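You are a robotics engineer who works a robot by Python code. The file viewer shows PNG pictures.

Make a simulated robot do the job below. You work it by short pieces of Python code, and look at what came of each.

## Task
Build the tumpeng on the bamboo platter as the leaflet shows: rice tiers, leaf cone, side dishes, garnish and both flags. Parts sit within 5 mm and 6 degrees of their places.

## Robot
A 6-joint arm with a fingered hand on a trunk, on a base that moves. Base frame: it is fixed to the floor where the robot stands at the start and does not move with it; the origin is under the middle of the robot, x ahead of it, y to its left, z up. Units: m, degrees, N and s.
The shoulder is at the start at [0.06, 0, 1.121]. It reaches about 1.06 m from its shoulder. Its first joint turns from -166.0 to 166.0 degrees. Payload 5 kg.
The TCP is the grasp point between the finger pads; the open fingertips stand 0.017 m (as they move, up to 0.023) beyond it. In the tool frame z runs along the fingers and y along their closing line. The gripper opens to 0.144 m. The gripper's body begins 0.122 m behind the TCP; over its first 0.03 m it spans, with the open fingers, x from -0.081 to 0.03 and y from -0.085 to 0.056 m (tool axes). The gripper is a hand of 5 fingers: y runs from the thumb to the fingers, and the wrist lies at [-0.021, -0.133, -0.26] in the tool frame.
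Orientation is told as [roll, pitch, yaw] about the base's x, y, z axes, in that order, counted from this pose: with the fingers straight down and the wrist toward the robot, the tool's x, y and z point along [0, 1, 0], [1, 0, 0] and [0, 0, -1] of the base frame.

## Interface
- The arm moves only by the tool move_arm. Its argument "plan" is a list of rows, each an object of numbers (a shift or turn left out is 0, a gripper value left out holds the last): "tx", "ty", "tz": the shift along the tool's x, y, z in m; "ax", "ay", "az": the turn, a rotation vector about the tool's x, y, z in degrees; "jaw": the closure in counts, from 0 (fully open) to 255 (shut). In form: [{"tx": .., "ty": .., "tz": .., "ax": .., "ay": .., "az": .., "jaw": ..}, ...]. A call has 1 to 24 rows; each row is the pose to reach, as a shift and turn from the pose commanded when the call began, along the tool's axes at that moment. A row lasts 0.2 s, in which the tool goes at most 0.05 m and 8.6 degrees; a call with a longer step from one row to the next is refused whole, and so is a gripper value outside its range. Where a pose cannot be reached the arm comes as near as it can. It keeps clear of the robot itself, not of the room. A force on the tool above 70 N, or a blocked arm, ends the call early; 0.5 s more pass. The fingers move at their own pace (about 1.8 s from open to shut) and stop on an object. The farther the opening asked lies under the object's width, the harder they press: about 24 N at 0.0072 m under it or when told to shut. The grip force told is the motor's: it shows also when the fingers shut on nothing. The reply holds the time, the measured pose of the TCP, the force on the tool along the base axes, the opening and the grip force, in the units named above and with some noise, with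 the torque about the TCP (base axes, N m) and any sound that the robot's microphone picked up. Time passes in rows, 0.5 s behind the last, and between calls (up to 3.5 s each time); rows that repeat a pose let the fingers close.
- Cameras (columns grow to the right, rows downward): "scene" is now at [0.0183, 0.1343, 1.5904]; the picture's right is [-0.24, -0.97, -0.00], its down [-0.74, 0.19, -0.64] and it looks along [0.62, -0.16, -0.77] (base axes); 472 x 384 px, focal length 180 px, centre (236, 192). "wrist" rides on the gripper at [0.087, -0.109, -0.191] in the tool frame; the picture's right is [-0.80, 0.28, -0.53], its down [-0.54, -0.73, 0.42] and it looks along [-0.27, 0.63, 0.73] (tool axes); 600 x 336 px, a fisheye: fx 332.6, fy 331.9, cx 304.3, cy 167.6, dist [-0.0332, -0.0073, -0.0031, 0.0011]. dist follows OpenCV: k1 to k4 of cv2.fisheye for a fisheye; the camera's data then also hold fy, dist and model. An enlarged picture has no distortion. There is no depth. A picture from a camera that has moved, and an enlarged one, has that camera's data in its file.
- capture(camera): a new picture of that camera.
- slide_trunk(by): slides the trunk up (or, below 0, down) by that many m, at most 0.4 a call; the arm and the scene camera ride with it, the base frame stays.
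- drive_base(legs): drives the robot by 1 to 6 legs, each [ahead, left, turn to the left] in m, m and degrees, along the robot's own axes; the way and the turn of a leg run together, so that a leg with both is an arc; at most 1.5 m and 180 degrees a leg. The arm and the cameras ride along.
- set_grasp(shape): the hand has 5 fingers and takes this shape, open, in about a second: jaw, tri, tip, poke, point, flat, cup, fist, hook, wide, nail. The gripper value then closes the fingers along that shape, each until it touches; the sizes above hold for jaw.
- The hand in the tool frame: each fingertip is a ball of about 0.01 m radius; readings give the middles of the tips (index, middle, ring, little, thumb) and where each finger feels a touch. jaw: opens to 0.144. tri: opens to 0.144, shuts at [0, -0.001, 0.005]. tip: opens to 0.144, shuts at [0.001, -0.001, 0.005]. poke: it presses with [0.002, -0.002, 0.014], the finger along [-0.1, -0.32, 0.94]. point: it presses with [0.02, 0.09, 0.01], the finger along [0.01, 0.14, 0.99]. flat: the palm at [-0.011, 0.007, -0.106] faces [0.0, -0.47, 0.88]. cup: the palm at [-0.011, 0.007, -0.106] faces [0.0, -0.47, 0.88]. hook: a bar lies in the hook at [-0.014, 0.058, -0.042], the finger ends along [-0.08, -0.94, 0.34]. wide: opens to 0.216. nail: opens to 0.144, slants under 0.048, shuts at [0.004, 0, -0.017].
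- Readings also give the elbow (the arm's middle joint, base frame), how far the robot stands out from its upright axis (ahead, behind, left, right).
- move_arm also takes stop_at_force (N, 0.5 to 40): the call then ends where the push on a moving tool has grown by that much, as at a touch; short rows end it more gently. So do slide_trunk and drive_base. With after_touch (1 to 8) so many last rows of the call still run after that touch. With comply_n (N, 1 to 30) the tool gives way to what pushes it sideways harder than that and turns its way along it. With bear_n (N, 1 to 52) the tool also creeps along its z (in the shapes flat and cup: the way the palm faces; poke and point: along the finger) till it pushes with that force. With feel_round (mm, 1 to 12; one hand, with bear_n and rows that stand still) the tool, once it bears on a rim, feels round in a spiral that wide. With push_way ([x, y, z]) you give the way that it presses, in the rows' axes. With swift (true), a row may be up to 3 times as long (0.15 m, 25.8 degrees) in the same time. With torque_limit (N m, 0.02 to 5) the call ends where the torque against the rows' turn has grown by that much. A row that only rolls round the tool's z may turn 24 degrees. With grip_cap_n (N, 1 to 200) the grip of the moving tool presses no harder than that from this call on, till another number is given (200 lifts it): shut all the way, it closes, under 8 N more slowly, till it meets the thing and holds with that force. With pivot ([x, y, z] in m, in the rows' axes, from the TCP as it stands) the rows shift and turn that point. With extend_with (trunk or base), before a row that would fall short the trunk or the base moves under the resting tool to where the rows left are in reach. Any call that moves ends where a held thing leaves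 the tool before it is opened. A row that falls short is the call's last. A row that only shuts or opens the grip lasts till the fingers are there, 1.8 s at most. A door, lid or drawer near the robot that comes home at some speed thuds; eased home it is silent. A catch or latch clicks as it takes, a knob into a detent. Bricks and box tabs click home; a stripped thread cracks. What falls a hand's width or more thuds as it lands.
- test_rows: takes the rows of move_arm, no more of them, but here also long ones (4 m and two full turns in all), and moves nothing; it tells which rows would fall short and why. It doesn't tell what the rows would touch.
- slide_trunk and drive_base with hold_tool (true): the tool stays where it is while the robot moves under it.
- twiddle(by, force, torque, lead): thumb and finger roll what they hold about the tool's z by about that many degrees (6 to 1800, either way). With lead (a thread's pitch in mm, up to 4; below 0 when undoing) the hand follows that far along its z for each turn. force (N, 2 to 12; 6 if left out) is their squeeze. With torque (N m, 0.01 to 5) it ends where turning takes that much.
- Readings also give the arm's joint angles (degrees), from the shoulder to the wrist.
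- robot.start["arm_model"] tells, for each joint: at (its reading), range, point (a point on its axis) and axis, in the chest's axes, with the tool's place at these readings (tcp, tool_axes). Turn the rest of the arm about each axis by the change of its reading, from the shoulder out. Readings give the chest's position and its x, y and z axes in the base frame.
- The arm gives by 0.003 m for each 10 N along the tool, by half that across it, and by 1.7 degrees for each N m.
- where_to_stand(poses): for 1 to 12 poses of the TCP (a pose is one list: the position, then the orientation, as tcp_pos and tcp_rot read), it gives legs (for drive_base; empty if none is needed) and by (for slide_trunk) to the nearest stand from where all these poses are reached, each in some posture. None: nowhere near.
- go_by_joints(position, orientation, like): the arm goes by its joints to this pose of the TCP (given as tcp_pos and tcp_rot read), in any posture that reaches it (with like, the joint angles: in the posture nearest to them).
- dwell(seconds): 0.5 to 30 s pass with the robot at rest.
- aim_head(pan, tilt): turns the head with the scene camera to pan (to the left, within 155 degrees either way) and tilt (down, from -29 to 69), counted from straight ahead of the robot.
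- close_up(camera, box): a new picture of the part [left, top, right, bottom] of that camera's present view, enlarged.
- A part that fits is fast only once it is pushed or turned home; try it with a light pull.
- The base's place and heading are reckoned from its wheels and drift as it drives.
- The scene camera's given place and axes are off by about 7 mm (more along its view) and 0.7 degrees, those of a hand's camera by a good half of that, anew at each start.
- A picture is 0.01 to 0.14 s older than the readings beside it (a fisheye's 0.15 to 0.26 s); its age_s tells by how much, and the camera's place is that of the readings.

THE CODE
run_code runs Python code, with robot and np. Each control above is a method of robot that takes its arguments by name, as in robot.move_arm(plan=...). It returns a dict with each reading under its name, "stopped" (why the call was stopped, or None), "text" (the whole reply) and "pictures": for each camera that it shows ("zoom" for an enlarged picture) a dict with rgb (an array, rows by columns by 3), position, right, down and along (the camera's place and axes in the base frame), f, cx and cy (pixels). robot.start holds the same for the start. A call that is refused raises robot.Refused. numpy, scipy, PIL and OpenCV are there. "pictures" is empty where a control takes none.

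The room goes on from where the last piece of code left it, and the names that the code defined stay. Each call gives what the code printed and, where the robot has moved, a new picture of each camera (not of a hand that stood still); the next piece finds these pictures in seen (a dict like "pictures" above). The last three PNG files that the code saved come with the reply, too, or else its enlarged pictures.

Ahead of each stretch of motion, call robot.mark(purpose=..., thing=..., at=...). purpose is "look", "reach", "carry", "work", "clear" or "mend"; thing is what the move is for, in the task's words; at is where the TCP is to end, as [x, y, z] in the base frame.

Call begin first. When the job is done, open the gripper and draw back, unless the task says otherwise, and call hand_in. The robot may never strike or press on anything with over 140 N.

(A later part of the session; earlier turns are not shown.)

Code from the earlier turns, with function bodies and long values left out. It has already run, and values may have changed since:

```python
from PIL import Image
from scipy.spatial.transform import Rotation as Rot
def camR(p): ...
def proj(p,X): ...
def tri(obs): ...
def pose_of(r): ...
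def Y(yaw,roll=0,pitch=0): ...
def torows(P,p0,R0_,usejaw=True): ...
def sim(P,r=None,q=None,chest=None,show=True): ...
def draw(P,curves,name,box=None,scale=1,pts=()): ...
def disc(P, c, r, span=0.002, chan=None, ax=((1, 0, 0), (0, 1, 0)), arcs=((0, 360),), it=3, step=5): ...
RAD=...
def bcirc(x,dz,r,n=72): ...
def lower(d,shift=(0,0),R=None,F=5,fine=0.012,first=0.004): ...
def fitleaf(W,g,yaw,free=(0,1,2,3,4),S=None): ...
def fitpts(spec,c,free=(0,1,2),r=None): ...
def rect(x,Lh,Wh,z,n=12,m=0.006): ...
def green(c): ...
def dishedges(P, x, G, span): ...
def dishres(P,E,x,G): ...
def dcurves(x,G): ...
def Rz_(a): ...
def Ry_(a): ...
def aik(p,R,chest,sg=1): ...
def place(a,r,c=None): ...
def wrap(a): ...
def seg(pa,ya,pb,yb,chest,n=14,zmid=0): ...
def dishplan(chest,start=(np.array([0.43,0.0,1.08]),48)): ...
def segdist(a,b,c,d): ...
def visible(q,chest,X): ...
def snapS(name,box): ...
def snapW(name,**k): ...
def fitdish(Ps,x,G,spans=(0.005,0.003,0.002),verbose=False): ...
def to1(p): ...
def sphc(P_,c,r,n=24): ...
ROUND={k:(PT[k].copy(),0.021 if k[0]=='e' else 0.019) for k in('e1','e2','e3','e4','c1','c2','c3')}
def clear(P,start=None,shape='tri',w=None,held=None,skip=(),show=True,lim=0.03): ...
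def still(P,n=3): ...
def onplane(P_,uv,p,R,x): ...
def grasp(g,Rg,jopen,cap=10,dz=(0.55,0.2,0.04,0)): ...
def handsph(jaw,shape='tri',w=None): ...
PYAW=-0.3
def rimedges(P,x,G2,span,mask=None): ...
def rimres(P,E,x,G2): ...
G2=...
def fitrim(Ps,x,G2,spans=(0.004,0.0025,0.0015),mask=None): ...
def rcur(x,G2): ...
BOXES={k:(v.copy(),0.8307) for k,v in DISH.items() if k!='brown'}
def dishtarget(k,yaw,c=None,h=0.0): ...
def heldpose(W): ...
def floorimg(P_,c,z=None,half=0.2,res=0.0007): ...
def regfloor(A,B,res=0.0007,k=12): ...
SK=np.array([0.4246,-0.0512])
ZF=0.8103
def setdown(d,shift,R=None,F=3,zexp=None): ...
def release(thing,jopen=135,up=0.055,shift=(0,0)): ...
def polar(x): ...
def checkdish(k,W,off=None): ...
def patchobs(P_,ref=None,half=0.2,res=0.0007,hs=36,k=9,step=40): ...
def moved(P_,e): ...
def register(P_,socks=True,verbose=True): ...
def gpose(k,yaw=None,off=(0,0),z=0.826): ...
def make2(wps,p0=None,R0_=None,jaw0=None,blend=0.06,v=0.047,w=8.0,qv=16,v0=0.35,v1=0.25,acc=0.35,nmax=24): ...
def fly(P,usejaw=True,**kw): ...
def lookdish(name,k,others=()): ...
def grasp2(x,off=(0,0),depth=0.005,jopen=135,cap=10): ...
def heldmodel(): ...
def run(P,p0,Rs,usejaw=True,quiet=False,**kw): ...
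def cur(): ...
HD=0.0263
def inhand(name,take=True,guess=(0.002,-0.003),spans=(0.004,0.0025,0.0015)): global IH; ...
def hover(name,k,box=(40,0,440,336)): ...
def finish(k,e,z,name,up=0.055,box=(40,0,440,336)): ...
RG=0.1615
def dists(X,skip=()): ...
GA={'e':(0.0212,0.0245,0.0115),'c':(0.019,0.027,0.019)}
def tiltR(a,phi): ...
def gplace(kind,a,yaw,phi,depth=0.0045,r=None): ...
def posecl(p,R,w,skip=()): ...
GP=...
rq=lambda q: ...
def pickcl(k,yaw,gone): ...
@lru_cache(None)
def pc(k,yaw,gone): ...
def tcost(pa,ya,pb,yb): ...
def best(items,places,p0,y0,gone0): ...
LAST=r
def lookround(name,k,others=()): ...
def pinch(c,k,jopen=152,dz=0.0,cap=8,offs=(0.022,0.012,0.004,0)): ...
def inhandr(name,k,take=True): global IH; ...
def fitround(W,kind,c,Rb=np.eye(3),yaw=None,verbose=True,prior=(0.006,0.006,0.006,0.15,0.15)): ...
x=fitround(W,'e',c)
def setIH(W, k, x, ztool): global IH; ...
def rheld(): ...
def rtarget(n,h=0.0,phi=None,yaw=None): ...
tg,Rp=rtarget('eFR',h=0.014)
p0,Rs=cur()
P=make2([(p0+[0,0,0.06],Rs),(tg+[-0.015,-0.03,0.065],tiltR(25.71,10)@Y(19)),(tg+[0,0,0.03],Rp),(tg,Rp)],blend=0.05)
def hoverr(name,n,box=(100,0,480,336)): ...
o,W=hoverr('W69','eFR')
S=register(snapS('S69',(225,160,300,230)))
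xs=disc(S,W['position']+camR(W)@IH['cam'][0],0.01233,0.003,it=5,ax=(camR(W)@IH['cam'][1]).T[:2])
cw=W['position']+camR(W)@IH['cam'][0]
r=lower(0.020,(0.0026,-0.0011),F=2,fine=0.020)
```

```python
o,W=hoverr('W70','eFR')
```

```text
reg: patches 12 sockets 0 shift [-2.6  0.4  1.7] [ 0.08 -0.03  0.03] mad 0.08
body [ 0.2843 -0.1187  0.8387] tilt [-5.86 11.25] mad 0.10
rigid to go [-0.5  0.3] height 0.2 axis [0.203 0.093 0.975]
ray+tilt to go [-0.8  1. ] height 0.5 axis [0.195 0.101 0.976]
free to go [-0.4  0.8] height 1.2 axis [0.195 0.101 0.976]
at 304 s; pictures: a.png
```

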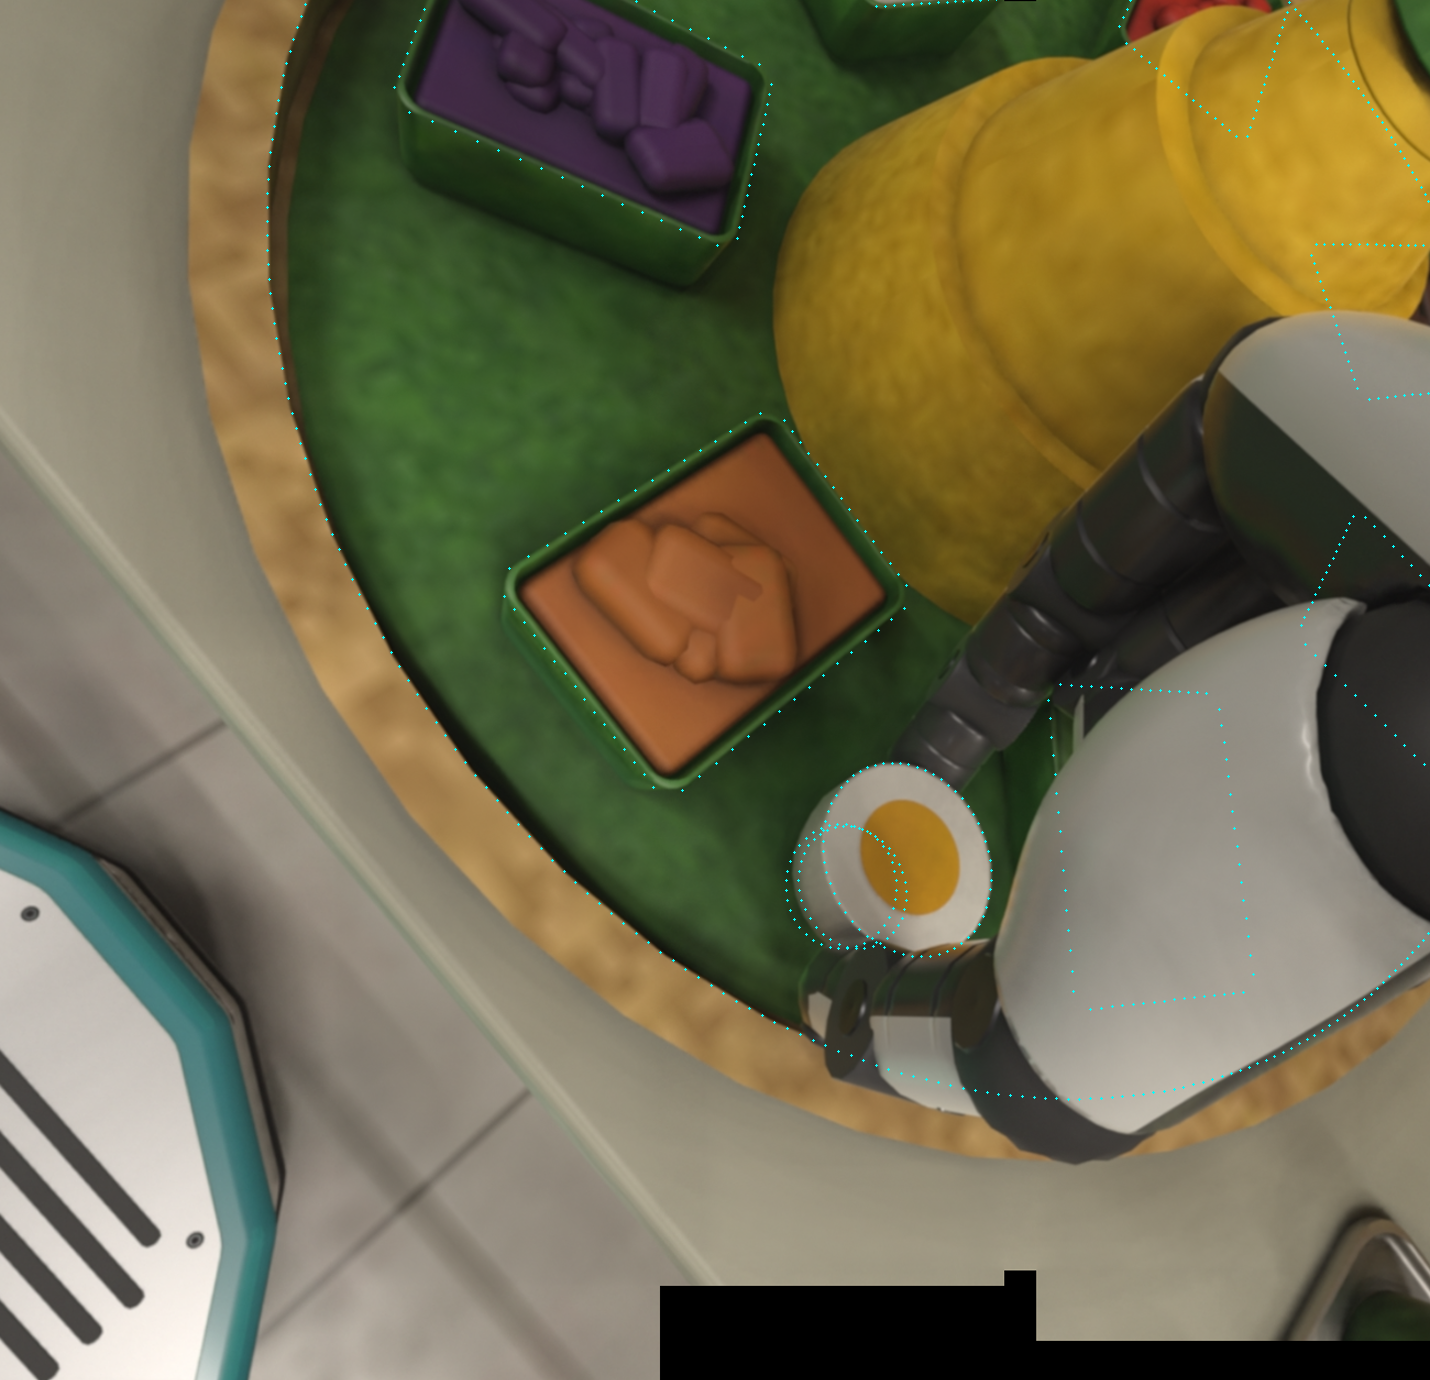

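```python
def releaser(n,thing,j1,j2=152,up=0.05,out=0.002):
    p0,Rs=cur(); a=np.radians(GP[n][1]); o=np.array([-np.cos(a),-np.sin(a),0]); robot.mark(purpose='clear',thing=thing,at=(p0+o*out*2+[0,0,up]).tolist())
    P=[(p0,Rs,j1)]+[(p0+o*out*f+[0,0,z],Rs,j) for z,f,j in((0.002,0.2,j1),(0.006,0.7,j1),(0.014,1,j1),(0.03,1.3,j1),(up*0.92,2,j2),(up,2,j2),(up,2,j2),(up,2,j2))]
    sim(P,show=False); return run(P,p0,Rs)
def checkround(n,Ps,draw_=True):
    kind,a=GP[n][:2]; t=np.r_[place(a+PYAW,RG),ZF+GA[kind][1]]; cs=[]
    for P_ in Ps:
        c,rr,m=disc(P_,t,0.01233 if kind=='e' else 0.0089,0.004,it=6); print(n,P_.get('cam'),'error',((c-t)[:2]*1e3).round(1),'r %.4f m %.2f'%(rr,m)); cs.append(c)
    ROUND[n]=(cs[0],GA[kind][0])
    if draw_: 
        ims=[draw(P_,[bcirc(np.r_[t,0,0],0,GA[kind][0],50)],None,box=(u[0]-s_,u[1]-s_,u[0]+s_,u[1]+s_),scale=350/s_) for P_ in Ps for u in[proj(P_,t)[0]] for s_ in[175 if P_['cam']=='wrist' else 50]]
        h=min(i.shape[0] for i in ims); Image.fromarray(np.hstack([i[:h] for i in ims])).save('a.png')
r=releaser('eFR','egg half',171)
W=register(snapW('W71',nx=4,ny=2,box=(100,0,480,336))); S=register(snapS('S71',(200,160,300,230)))
checkround('eFR',[W,S]); checkdish('orange',W,off=np.zeros(2));
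```

```text
stopped: None | t=306.5 tcp_pos=[0.282, -0.1214, 0.8857] tcp_rot=[-0.8, 12.8, 21.1] force=[0.6, 0.8, -0.4] wrist_torque=[0.01, 0.03, 0.0] width=0.0556 grasp_force=0.0 joint angles=[25.5, -2.9, 0.0, 128.4, 14.6, 46.6, -77.6] chest position=[-0.18, -0.0007, 1.0199]
reg: patches 25 sockets 0 shift [-0.7  0.4  1. ] [-0.06 -0.   -0.07] mad 0.08
reg: patches 29 sockets 1 shift [-0.1  0.3  0.3] [-0.02  0.01 -0.01] mad 0.05
eFR wrist error [ 1.7 -1. ] r 0.0124 m 0.04
eFR scene error [ 2.1 -1.1] r 0.0123 m 0.17
orange error mm/deg [0.4 0.2 0.5] [14 14 14 14] 0.06
at 306 s; pictures: scene, wrist, a.png
```

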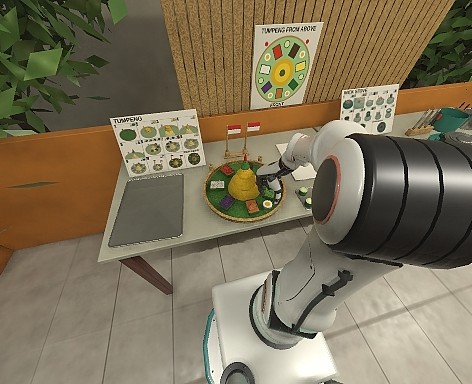

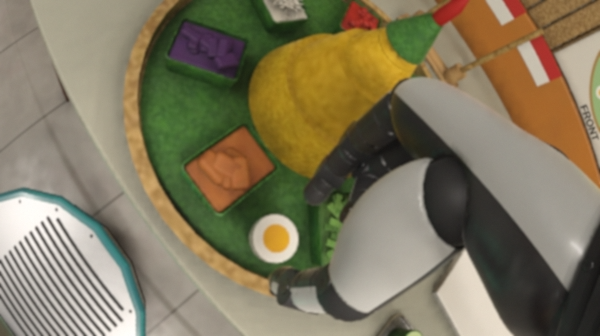

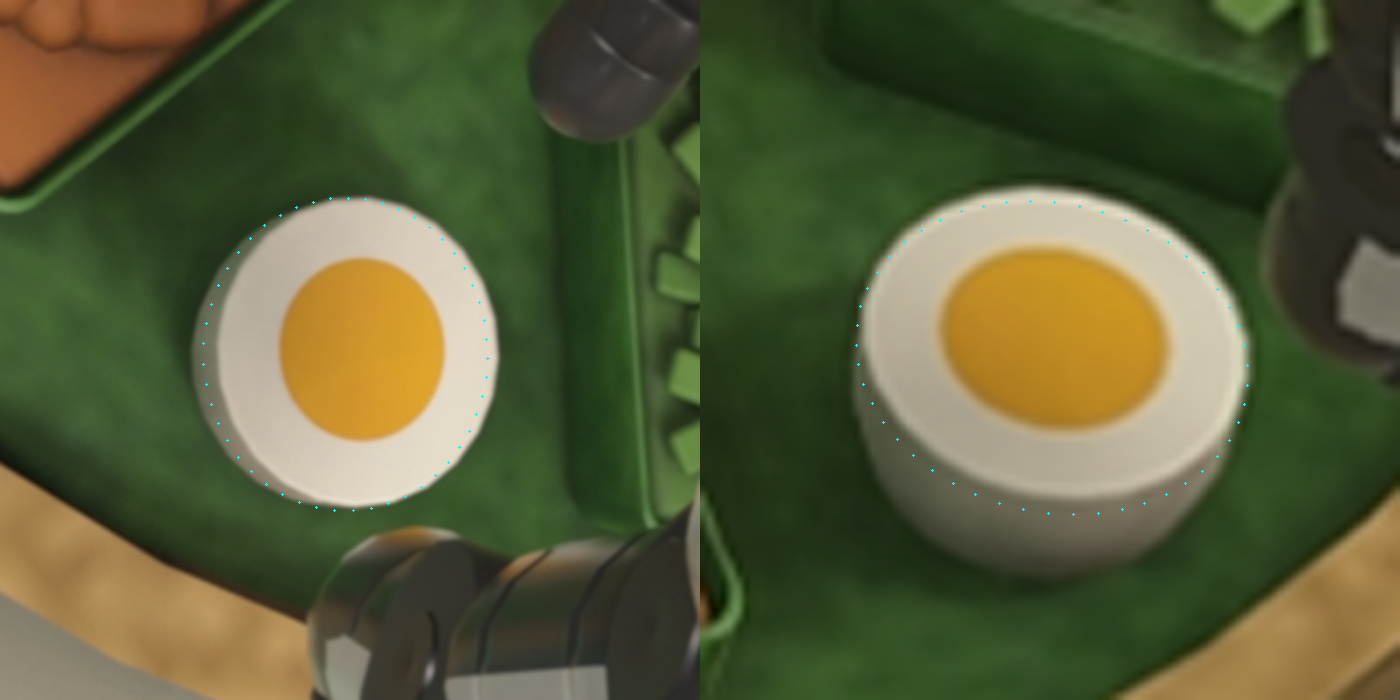

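```python
def reachr(k,yaw,via,thing,h=0.03,jopen=152,**kw):
    g=ROUND[k][0].copy(); Rg=Y(yaw); P=make2(list(via)+[(g+[0,0,h+0.03],Rg,jopen),(g+[0,0,h],Rg,jopen)],blend=0.06,**kw); Q=sim(P); b=clear(P,shape='tip',lim=0.04); print('min j6',Q[:,5].min().round())
    return P,g
k='e3'; P,g=reachr(k,-25,[((0.265,-0.15,0.92),tiltR(25.71,8)@Y(16)),((0.25,-0.41,0.92),Y(-20))],'egg half')
```

```text
rows 11 min [ 26.  -8.   0. 111.  15.  33. -85.] max [ 60.  18.   0. 130.  40.  48. -78.] step [7. 4. 0. 4. 3. 2. 3.] end [ 60.  18.   0. 111.  40.  33. -82.] OK
clear: {'tower': (39, 0, [0.004, 0.051, -0.012]), 'green': (32, 0, [0.002, 0.039, 0.005]), 'orange': (39, 0, [0.002, 0.039, 0.005]), 'eFR': (33, 0, [0.002, 0.039, 0.005]), 'e3': (21, 10, [0.0, -0.039, 0.004]), 'e1': (38, 10, [0.002, 0.039, 0.005]), 'e4': (38, 10, [0.002, 0.039, 0.005])}
min j6 33.0
at 306 s; pictures: none, as the robot has not moved
```

```python
robot.mark(purpose='reach',thing='egg half',at=g.tolist())
r=fly(P)
def lookround(name,k,others=()):
    W=snapW(name,nx=3,ny=2,box=(160,90,400,336)); c0=ROUND[k][0]; c,rr,m=disc(W,c0,RAD[k],0.005,it=6); x=fitround(W,k[0],c,prior=(0.01,0.01,0.01,0.01,0.01))
    p,R=pose_of(LAST); print(k,'plane',((c-c0)*1e3).round(1),'r %.5f m %.2f'%(rr,m),'free',((x[:3]-c0)*1e3).round(1),'in tool',(R.T@(c-p)).round(4),(R.T@(x[:3]-p)).round(4))
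    draw(W,[bcirc(x,0,RAD[k],40),bcirc(x,0,GA[k[0]][0],50)],'a.png',box=(0,0,2000,2000),scale=1.1); return c,x[:3]
c,cf=lookround('W72',k)
```

```text
stopped: None | t=309.4 tcp_pos=[0.2513, -0.4659, 0.8571] tcp_rot=[0.1, 0.1, -25.2] force=[-0.7, -0.7, 0.0] wrist_torque=[-0.02, -0.01, 0.03] width=0.0556 grasp_force=0.0 joint angles=[60.4, 17.9, 0.0, 110.8, 39.3, 32.5, -81.9] chest position=[-0.1781, -0.0019, 1.0199]
body [ 0.2533 -0.4639  0.8293] tilt [-0.68  0.62] mad 0.10
e3 plane [ 1.6 -1.2  0. ] r 0.01242 m 0.03 free [ 1.4 -1.   0.1] in tool [0.0025 0.0012 0.028 ] [0.0026 0.001  0.0278]
at 309 s; pictures: scene, wrist, a.png
```

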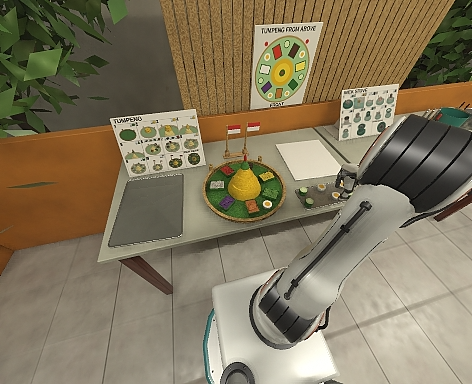

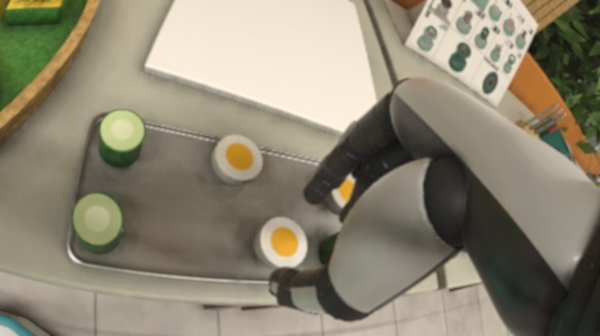

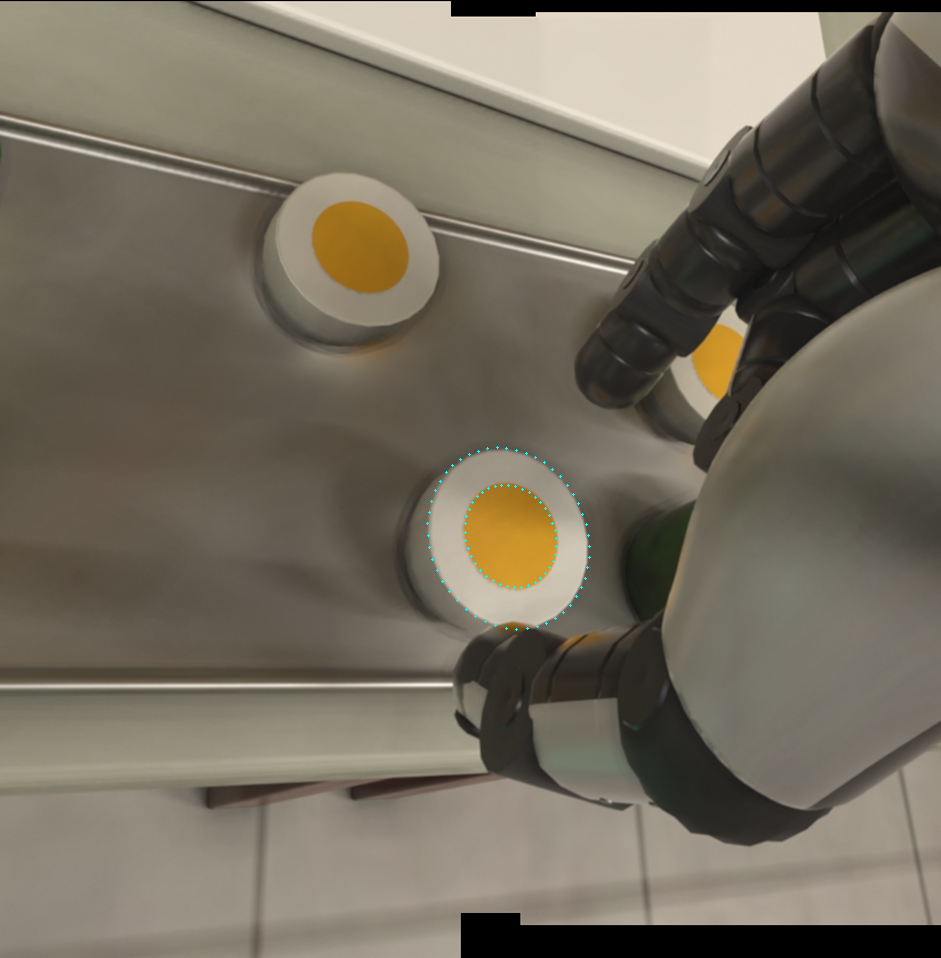

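```python
def pickr(name,k,c,dz=0.0005,jopen=152):
    p0,Rs=cur(); r=pinch(c+Rs@[0,-0.001,0],k,jopen=jopen,dz=dz,offs=(0.02,0.01,0.003,0))
    W=snapW(name,nx=2,ny=2,box=(200,130,400,336)); p,R=pose_of(LAST); g=p+R@[0,0,0]; g[2]=ROUND[k][0][2]
    c,rr,m=disc(W,g,RAD[k],0.004,it=5); x=fitround(W,k[0],c); a=R.T@(c-p); b=R.T@(x[:3]-p); print('plane',a.round(4),'r %.5f'%rr,'free',b.round(4))
    setIH(W,k,x*[1,1,1,0,0] if np.abs(x[3:]).max()<np.radians(1.5) else x,(a[2]+b[2])/2)
    draw(W,[bcirc(x,0,RAD[k],40),bcirc(x,0,GA[k[0]][0],60)],'a.png',box=(100,100,600,600),scale=1.6); ROUND.pop(k)
pickr('W73',k,(c+cf)/2)
def carryr(n,via,h=0.014,**kw):
    kind,a,yw,phi=GP[n]; w=2*GA[kind][0]-0.005
    p_,R_=rtarget(n); print('at place',{k:round(float(v*1e3),1) for k,v in posecl(p_,R_,w+0.008).items() if v<0.025})
    tg,Rp=rtarget(n,h=h); p0,Rs=cur()
    P=make2([(p0+[0,0,0.06],Rs)]+[v(tg) if callable(v) else v for v in via]+[(tg+[0,0,0.03],Rp),(tg,Rp)],**kw); Q=sim(P); print('min j6',Q[:,5].min().round()); b=clear(P,shape='tip',w=w,held=rheld(),lim=0.04)
    return P,tg
GP['eFL']=('e',-25.71,-31,13)
P,tg=carryr('eFL',[((0.245,-0.2,0.92),Y(-30)),lambda t:(t+[-0.02,-0.01,0.07],tiltR(-25.71,9)@Y(-31))],blend=0.06)
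```

```text
rows 6 min [ 60.  18.   0. 111.  39.  30. -88.] max [ 61.  20.   0. 112.  46.  32. -82.] step [0. 1. 0. 1. 2. 1. 2.] end [ 61.  20.   0. 112.  46.  30. -88.] OK
clear: {}
stopped: None | t=312.2 tcp_pos=[0.2529, -0.4613, 0.8312] tcp_rot=[0.1, 0.1, -25.2] force=[0.3, 0.4, -0.2] wrist_torque=[0.0, -0.02, -0.01] width=0.0348 grasp_force=8.3 joint angles=[60.0, 20.0, 0.0, 112.3, 45.6, 29.5, -87.0] chest position=[-0.178, -0.0019, 1.0199]
  > touch: [[-0.0008, 0.0191, 0.0066], -, -, -, [0.0008, -0.0223, 0.0039]]
[[-0.0004, 0.0256, 0.0061], [-0.0122, -0.0043, -0.0775], [-0.0001, -0.0307, 0.0036]]
body [ 0.2525 -0.463   0.8298] tilt [-0.59  0.29] mad 0.14
plane [-0.0021  0.0009  0.0021] r 0.01247 free [-0.0017  0.0004  0.0014]
in tool [-0.0019  0.0006  0.0018]
at place {'tower': 16.3, 'rim': 5.8, 'orange': 10.5, 'purple': 7.4}
rows 16 min [ -8. -24.   0. 112. -39.  24. -87.] max [ 60.  20.   0. 143.  46.  47.  50.] step [ 9.  7.  0.  7. 12.  6. 16.] end [ -7.  -6.   0. 137. -39.  39.  50.] OK
min j6 24.0
clear: {'e1': (29, 0, [0.003, 0.037, -0.006]), 'e4': (35, 0, [0.004, 0.041, -0.012]), 'c3': (29, 0, [-0.02, 0.003, 0.005]), 'orange': (18, 15, [0.003, 0.037, -0.006]), 'rim': (19, 15, [0.0, -0.029, 0.004]), 'purple': (16, 15, [0.003, 0.037, -0.006]), 'tower': (26, 15, [0.006, 0.047, -0.035])}
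at 312 s; pictures: scene, wrist, a.png
```

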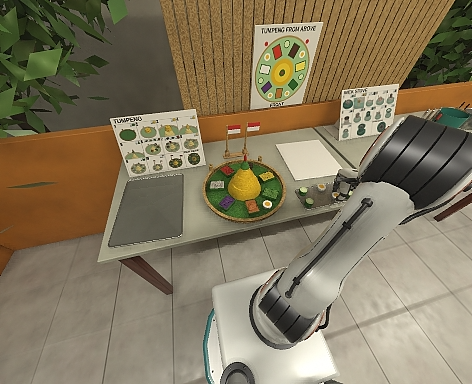

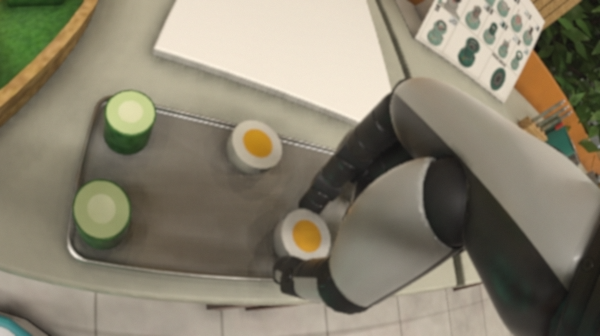

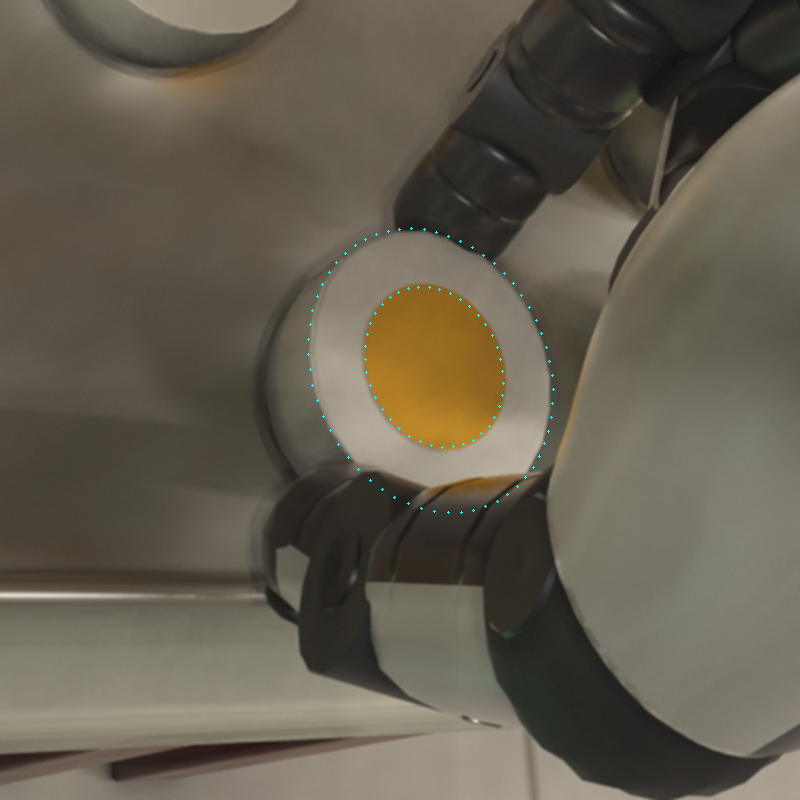

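```python
GP['eFL']=('e',-25.71,-29,10)
P,tg=carryr('eFL',[((0.255,-0.2,0.925),Y(-30)),lambda t:(t+[-0.012,-0.015,0.07],tiltR(-25.71,8)@Y(-29))],blend=0.06,v=0.042,qv=14)
robot.mark(purpose='carry',thing='egg half',at=(tg-[0,0,0.014]).tolist())
r=fly(P,usejaw=False); print([r['fingertips'][i] for i in(0,4)])
o,W=hoverr('W74','eFL')
```

```text
at place {'tower': 20.7, 'rim': 3.1, 'orange': 13.0, 'purple': 7.3}
rows 17 min [ -8. -23.   0. 112. -42.  24. -87.] max [ 60.  20.   0. 142.  46.  44.  54.] step [ 8.  6.  0.  6. 11.  5. 14.] end [ -8.  -8.   0. 140. -42.  36.  54.] OK
min j6 24.0
clear: {'e1': (29, 0, [0.003, 0.037, -0.006]), 'e4': (35, 0, [0.004, 0.041, -0.012]), 'c3': (29, 0, [-0.02, 0.003, 0.005]), 'orange': (21, 16, [0.003, 0.037, -0.006]), 'rim': (17, 16, [0.0, -0.029, 0.004]), 'purple': (16, 16, [0.003, 0.037, -0.006]), 'tower': (30, 16, [0.006, 0.047, -0.035])}
stopped: None | t=317.0 tcp_pos=[0.2849, 0.0192, 0.8519] tcp_rot=[-0.6, 9.8, -28.9] force=[-0.5, -0.7, -0.4] wrist_torque=[-0.01, 0.01, 0.02] width=0.0352 grasp_force=8.3 joint angles=[-8.2, -7.9, 0.0, 139.8, -42.7, 35.4, 54.5] chest position=[-0.1799, 0.0003, 1.02]
  > touch: [[0.0005, 0.0187, 0.0061], -, -, -, [-0.0004, -0.0224, 0.0048]]
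[[-0.0004, 0.0256, 0.0061], [-0.0001, -0.0307, 0.0036]]
reg: patches 17 sockets 0 shift [-2.   0.9  2.2] [-0.09 -0.09 -0.07] mad 0.05
body [0.2813 0.0184 0.8512] tilt [4.19 8.8 ] mad 0.09
rigid to go [ 2.1 -1. ] height 14.3 axis [ 0.151 -0.075  0.986]
ray+tilt to go [ 2.1 -0.7] height 14.4 axis [ 0.153 -0.073  0.986]
free to go [ 2.1 -0.7] height 14.2 axis [ 0.153 -0.073  0.986]
at 317 s; pictures: scene, wrist, a.png
```

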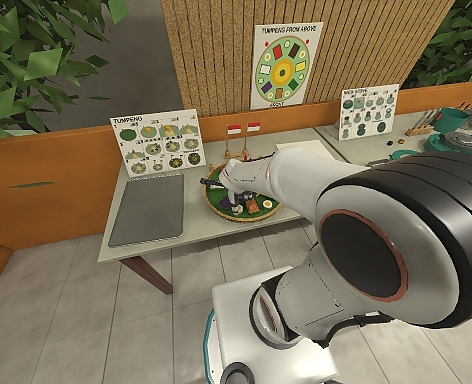

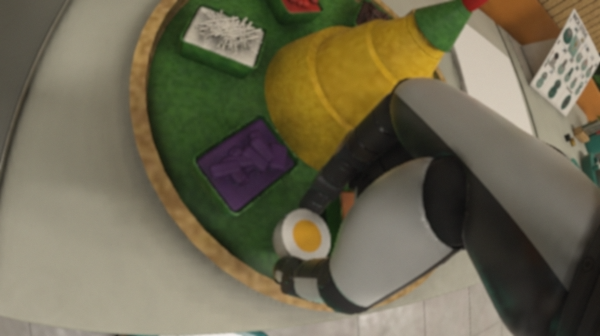

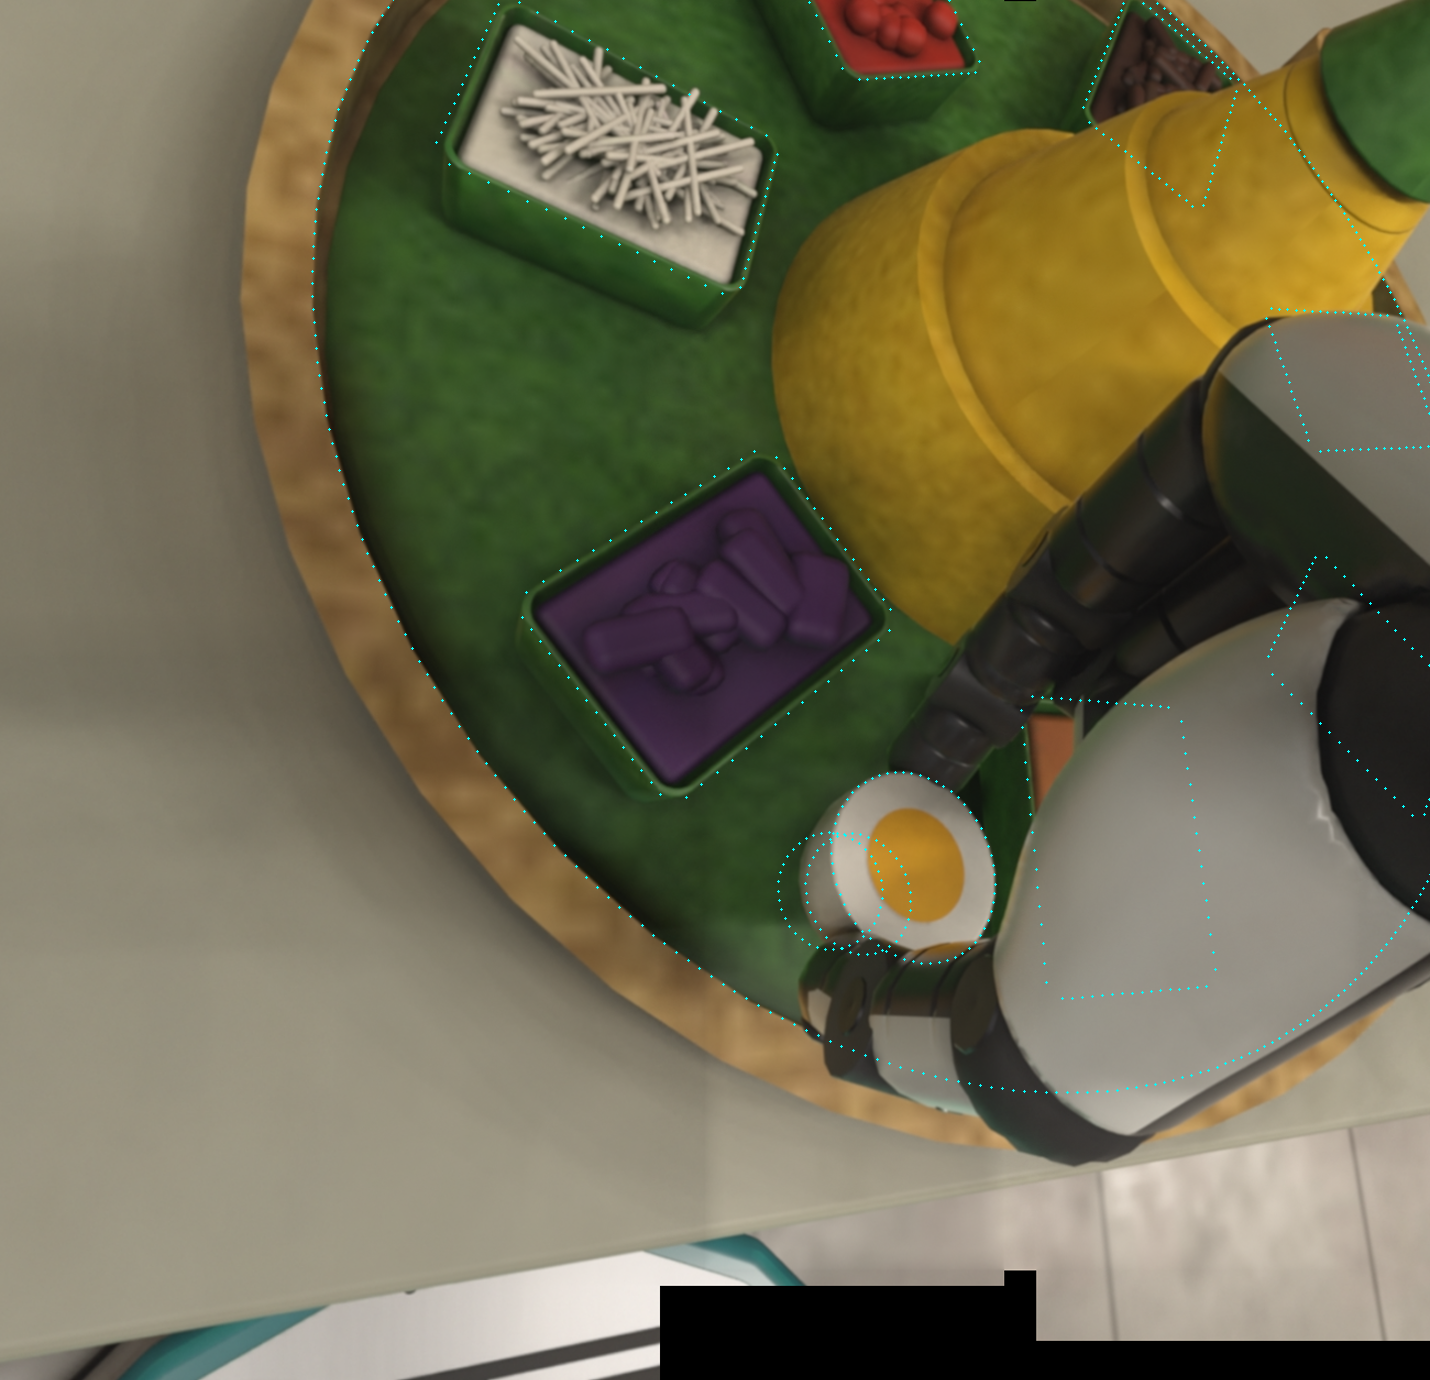

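```python
def finishr(n,thing,shift,height,name,j1=171,j2=152):
    p,R=cur(); r=lower(height+0.005,shift,F=2,fine=height+0.005); print([r['fingertips'][i] for i in(0,4)])
    assert r['stopped'] and abs(p[2]-r['tcp_pos'][2]-height)<0.004,(p[2]-r['tcp_pos'][2],height)
    releaser(n,thing,j1,j2)
    W=register(snapW(name,nx=4,ny=2,box=(100,0,480,336))); checkround(n,[W]); return W
W=finishr('eFL','egg half',(0.0007,-0.0003),0.0143,'W75'); checkdish('purple',W,off=np.zeros(2))
k='e1'; P,g=reachr(k,-112,[((0.27,0.0,0.925),tiltR(-25.71,7)@Y(-36)),((0.27,-0.22,0.94),Y(-75)),((0.31,-0.39,0.925),Y(-106))],'egg half')
```

```text
rows 6 min [ -8.  -8.   0. 140. -45.  32.  54.] max [ -8.  -5.   0. 141. -42.  35.  59.] step [1. 1. 0. 0. 1. 1. 1.] end [ -8.  -5.   0. 141. -45.  32.  59.] OK
stopped: stopped in row 6: the force on the tool changed by as much as was asked; the commanded pose now lies on the row's line, as far along as the tool got | t=318.8 tcp_pos=[0.286, 0.0182, 0.8385] tcp_rot=[-0.6, 9.8, -28.9] force=[0.4, -0.3, 1.3] wrist_torque=[-0.03, -0.01, 0.02] width=0.0355 grasp_force=8.2 joint angles=[-7.9, -5.9, 0.0, 140.3, -44.6, 32.8, 57.9] chest position=[-0.1799, 0.0003, 1.0199]
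  > touch: [[0.0004, 0.0179, 0.0059], -, -, -, [-0.0001, -0.0229, 0.0047]]
[[-0.0004, 0.0256, 0.0061], [0.0004, -0.0314, 0.0043]]
stopped: None | t=321.6 tcp_pos=[0.2799, 0.0202, 0.8879] tcp_rot=[-0.6, 9.8, -28.9] force=[0.1, -0.9, -0.1] wrist_torque=[-0.01, -0.01, -0.04] width=0.0531 grasp_force=0.0 joint angles=[-8.5, -12.4, 0.0, 138.1, -39.8, 41.7, 47.4] chest position=[-0.18, 0.0003, 1.02]
reg: patches 21 sockets 0 shift [-1.4 -0.1  0.2] [-0.09 -0.02 -0.09] mad 0.07
eFL wrist error [-0.5 -1.5] r 0.0124 m 0.04
purple error mm/deg [-1.   0.2  0.8] [ 6 14 13 14] 0.12
rows 15 min [ -8. -18.   0.  97. -63.  42.  47.] max [ 32.  27.   0. 138. -40.  70.  87.] step [5. 7. 0. 8. 3. 4. 4.] end [ 32.  27.   0.  98. -63.  67.  87.] OK
clear: {'orange': (37, 0, [0.002, 0.039, 0.005]), 'purple': (39, 0, [0.002, 0.039, 0.005]), 'eFL': (38, 0, [0.002, 0.039, 0.005]), 'e1': (21, 14, [0.0, -0.039, 0.004]), 'c1': (39, 14, [0.0, -0.039, 0.004])}
min j6 42.0
at 322 s; pictures: scene, wrist, a.png
```

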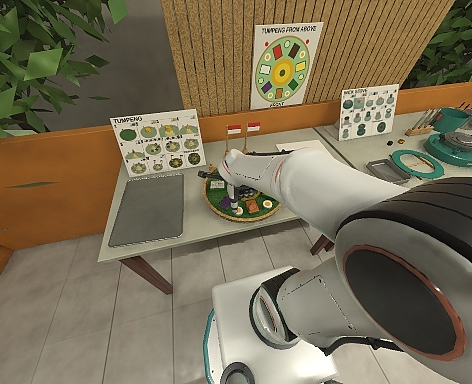

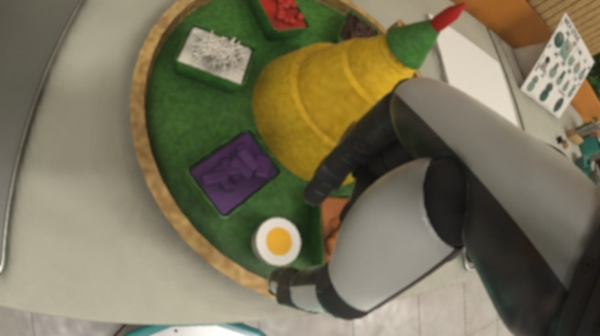

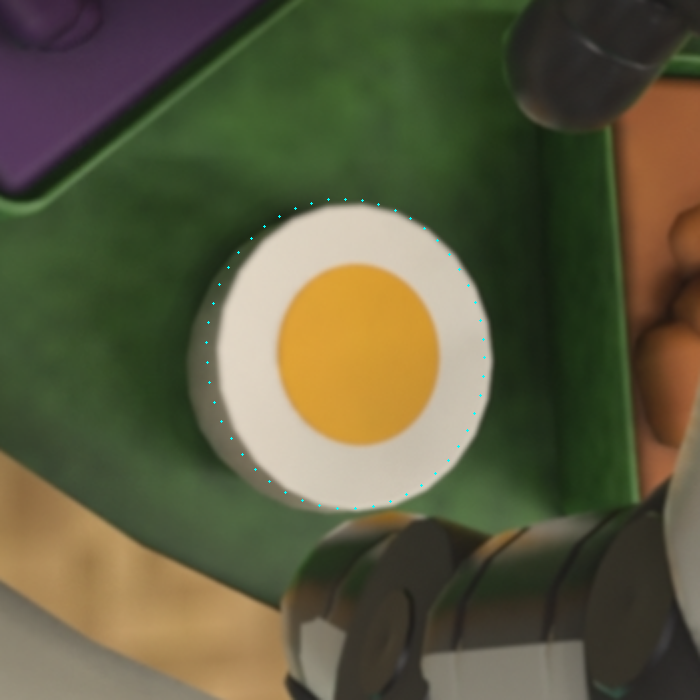

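```python
robot.mark(purpose='reach',thing='egg half',at=g.tolist())
r=fly(P); c,cf=lookround('W76',k)
```

```text
stopped: None | t=326.1 tcp_pos=[0.3197, -0.4255, 0.8579] tcp_rot=[-0.1, 0.0, -111.8] force=[0.7, 0.2, -0.1] wrist_torque=[0.01, 0.03, -0.02] width=0.0532 grasp_force=0.1 joint angles=[31.9, 26.4, 0.0, 98.1, -63.1, 67.2, 87.2] chest position=[-0.1788, -0.0011, 1.0202]
body [ 0.3197 -0.4254  0.8284] tilt [ 0.06 -0.7 ] mad 0.11
e1 plane [-0.1 -0.2  0. ] r 0.01235 m 0.03 free [-0.5 -0.5 -0.8] in tool [ 0.0004 -0.0004  0.0287] [ 0.     -0.0001  0.0295]
at 326 s; pictures: scene, wrist, a.png
```

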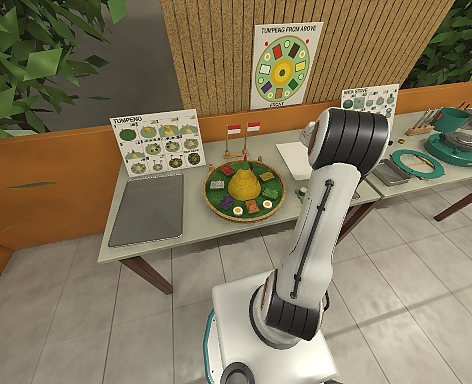

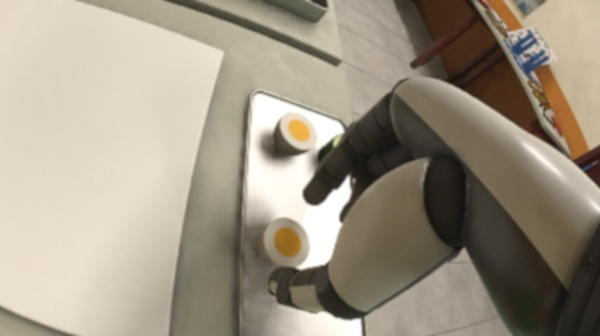

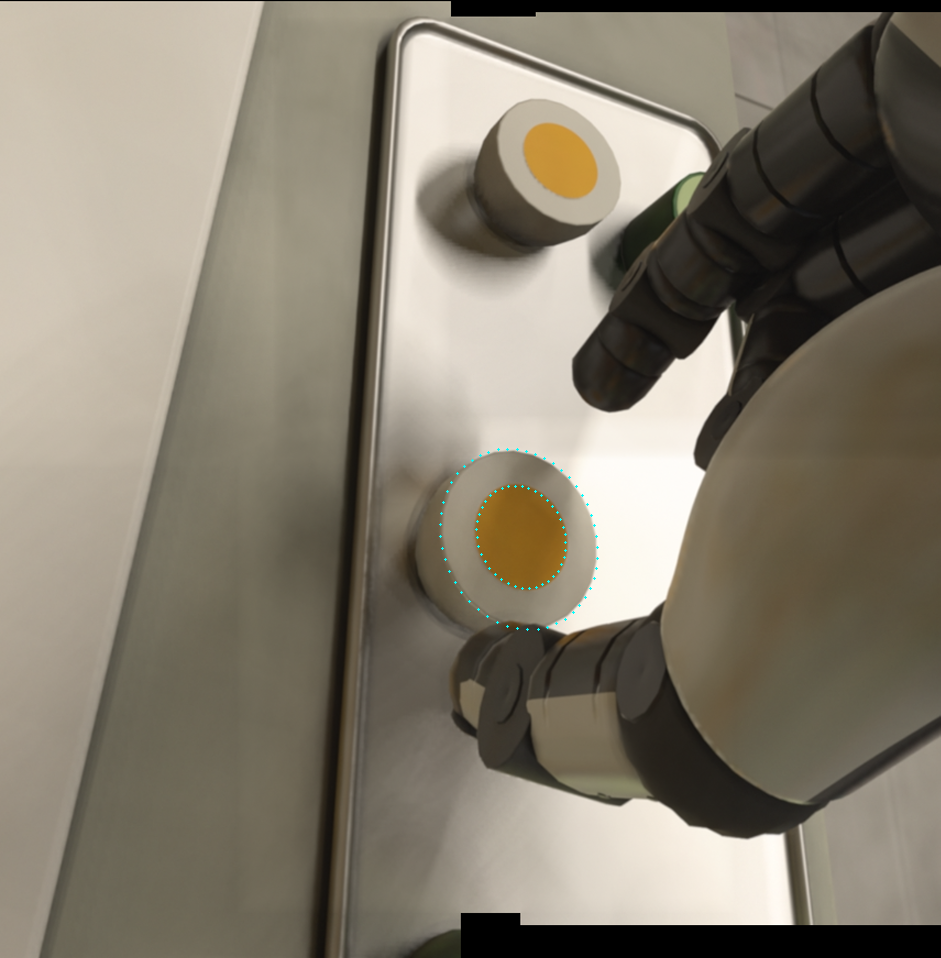

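```python
pickr('W77',k,(c+cf)/2,dz=0.0003)
GP['eBR']=('e',128.57,-231,12)
T=lambda f:tiltR(128.57,12*f)
P,tg=carryr('eBR',[((0.38,-0.33,0.915),T(0.4)@Y(-160)),lambda t:(t+[-0.02,-0.03,0.055],T(0.9)@Y(-215))],blend=0.05,w=8.3)
p0,Rs=cur(); p_,R_=rtarget('eBR'); print(robot.test_rows(plan=torows(P+[(p_,R_,255)],p0,Rs,False))['text'])
```

```text
rows 6 min [ 32.  26.   0.  98. -64.  64.  87.] max [ 32.  29.   0.  99. -63.  67.  91.] step [0. 1. 0. 0. 0. 1. 1.] end [ 32.  29.   0.  99. -64.  64.  91.] OK
clear: {}
stopped: None | t=328.5 tcp_pos=[0.3203, -0.4235, 0.829] tcp_rot=[-0.1, 0.0, -112.2] force=[0.1, -0.4, -0.5] wrist_torque=[-0.01, 0.02, -0.01] width=0.0396 grasp_force=7.9 joint angles=[31.6, 28.9, 0.0, 99.0, -63.8, 65.0, 91.2] chest position=[-0.1788, -0.0011, 1.0202]
  > touch: [[0.0006, 0.0195, 0.0052], -, -, -, [-0.0012, -0.0219, 0.0034]]
[[-0.0001, 0.0276, 0.0051], [-0.0119, -0.0054, -0.074], [0.0001, -0.0307, 0.0038]]
body [ 0.3203 -0.4219  0.8286] tilt [-0.05 -0.58] mad 0.12
plane [-0.0003 -0.0018 -0.0002] r 0.01236 free [-0.0006 -0.0015  0.0004]
in tool [-0.0004 -0.0017  0.0001]
at place {'tower': 16.0, 'rim': 3.9, 'brown': 15.0, 'yellow': 4.5}
rows 19 min [ 17.  25.   0.  31. -66.  65.  86.] max [ 32.  61.   0.  99. -31. 152. 169.] step [ 2.  3.  0.  6. 10.  9. 13.] end [ 17.  60.   0.  40. -31. 126. 169.] OK
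min j6 65.0
clear: {'c1': (33, 0, [0.0, -0.045, -0.024]), 'yellow': (13, 18, [0.003, 0.037, -0.006]), 'rim': (17, 18, [0.0, -0.029, 0.004]), 'tower': (25, 18, [0.006, 0.047, -0.035]), 'brown': (21, 18, [0.003, 0.037, -0.006]), 'sock1': (32, 18, [0.0, -0.034, -0.005])}
every row is in reach
fingertips at the last pose, as now bent (base frame): [[0.505, -0.153, 0.827], [0.524, -0.157, 0.911], [0.544, -0.145, 0.922], [0.556, -0.134, 0.931], [0.541, -0.197, 0.84]]
at 329 s; pictures: scene, wrist, a.png
```

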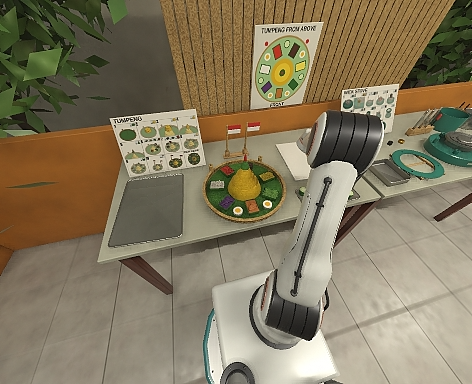

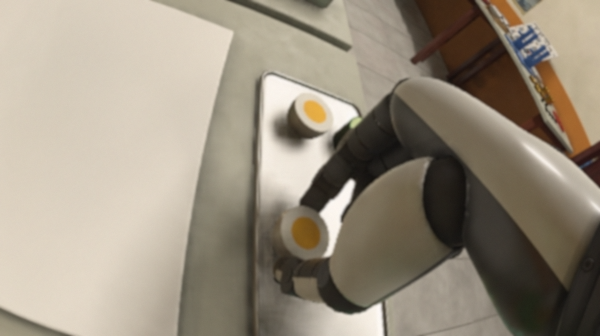

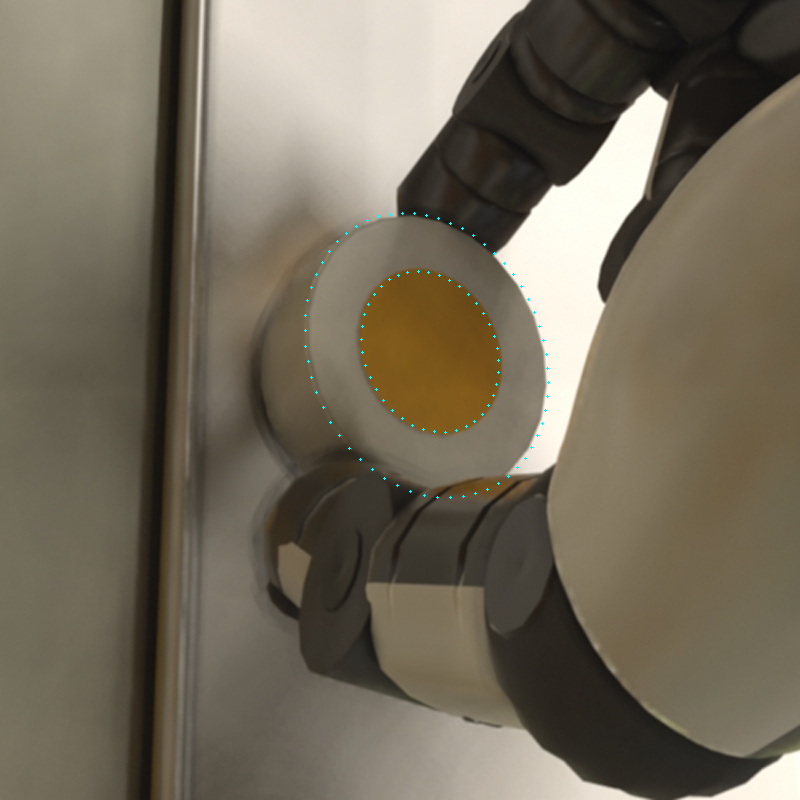

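```python
P,tg=carryr('eBR',[((0.38,-0.33,0.91),T(0.5)@Y(-160)),lambda t:(t+[-0.025,-0.022,0.05],T(1)@Y(-218))],blend=0.05,w=8.3)
robot.mark(purpose='carry',thing='egg half',at=(tg-[0,0,0.014]).tolist())
r=fly(P,usejaw=False); print([r['fingertips'][i] for i in(0,4)])
o,W=hoverr('W78','eBR')
S=register(snapS('S78',(225,140,310,220))); draw(S,[],'b.png',box=(0,0,2000,2000),scale=2.5)
```

```text
at place {'tower': 16.0, 'rim': 3.9, 'brown': 15.0, 'yellow': 4.5}
rows 19 min [ 17.  25.   0.  38. -64.  65.  86.] max [ 32.  60.   0.  99. -31. 141. 169.] step [2. 3. 0. 5. 6. 9. 9.] end [ 17.  60.   0.  40. -31. 126. 169.] OK
min j6 65.0
clear: {'c1': (33, 0, [0.0, -0.045, -0.024]), 'yellow': (13, 18, [0.003, 0.037, -0.006]), 'rim': (17, 18, [0.0, -0.029, 0.004]), 'tower': (25, 18, [0.006, 0.047, -0.035]), 'brown': (21, 18, [0.003, 0.037, -0.006]), 'sock1': (32, 18, [0.0, -0.034, -0.005])}
stopped: None | t=333.1 tcp_pos=[0.5211, -0.1737, 0.8521] tcp_rot=[0.2, 12.0, 129.2] force=[0.5, -0.5, 0.8] wrist_torque=[0.02, -0.01, -0.01] width=0.0383 grasp_force=7.8 joint angles=[17.2, 59.8, 0.0, 39.6, -31.2, 126.9, 169.0] chest position=[-0.1782, -0.0016, 1.0211]
  > touch: [[0.0009, 0.0202, 0.0047], -, -, -, [-0.0012, -0.0212, 0.0044]]
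[[-0.0001, 0.0276, 0.0051], [0.0001, -0.03, 0.0045]]
reg: patches 6 sockets 1 shift [-0.4  0.3  2.4] [ 0.09  0.1  -0.12] mad 0.06
body [ 0.5206 -0.1727  0.8547] tilt [-9.63 -7.84] mad 0.08
rigid to go [ 0.6 -1.1] height 17.2 axis [-0.123  0.16   0.979]
ray+tilt to go [ 0.4 -1. ] height 17.1 axis [-0.136  0.167  0.977]
free to go [ 0.5 -0.9] height 17.2 axis [-0.136  0.167  0.977]
reg: patches 6 sockets 0 shift [0.8 0.2 0.4] [-0.    0.05 -0.03] mad 0.10
at 333 s; pictures: scene, wrist, a.png, b.png
```

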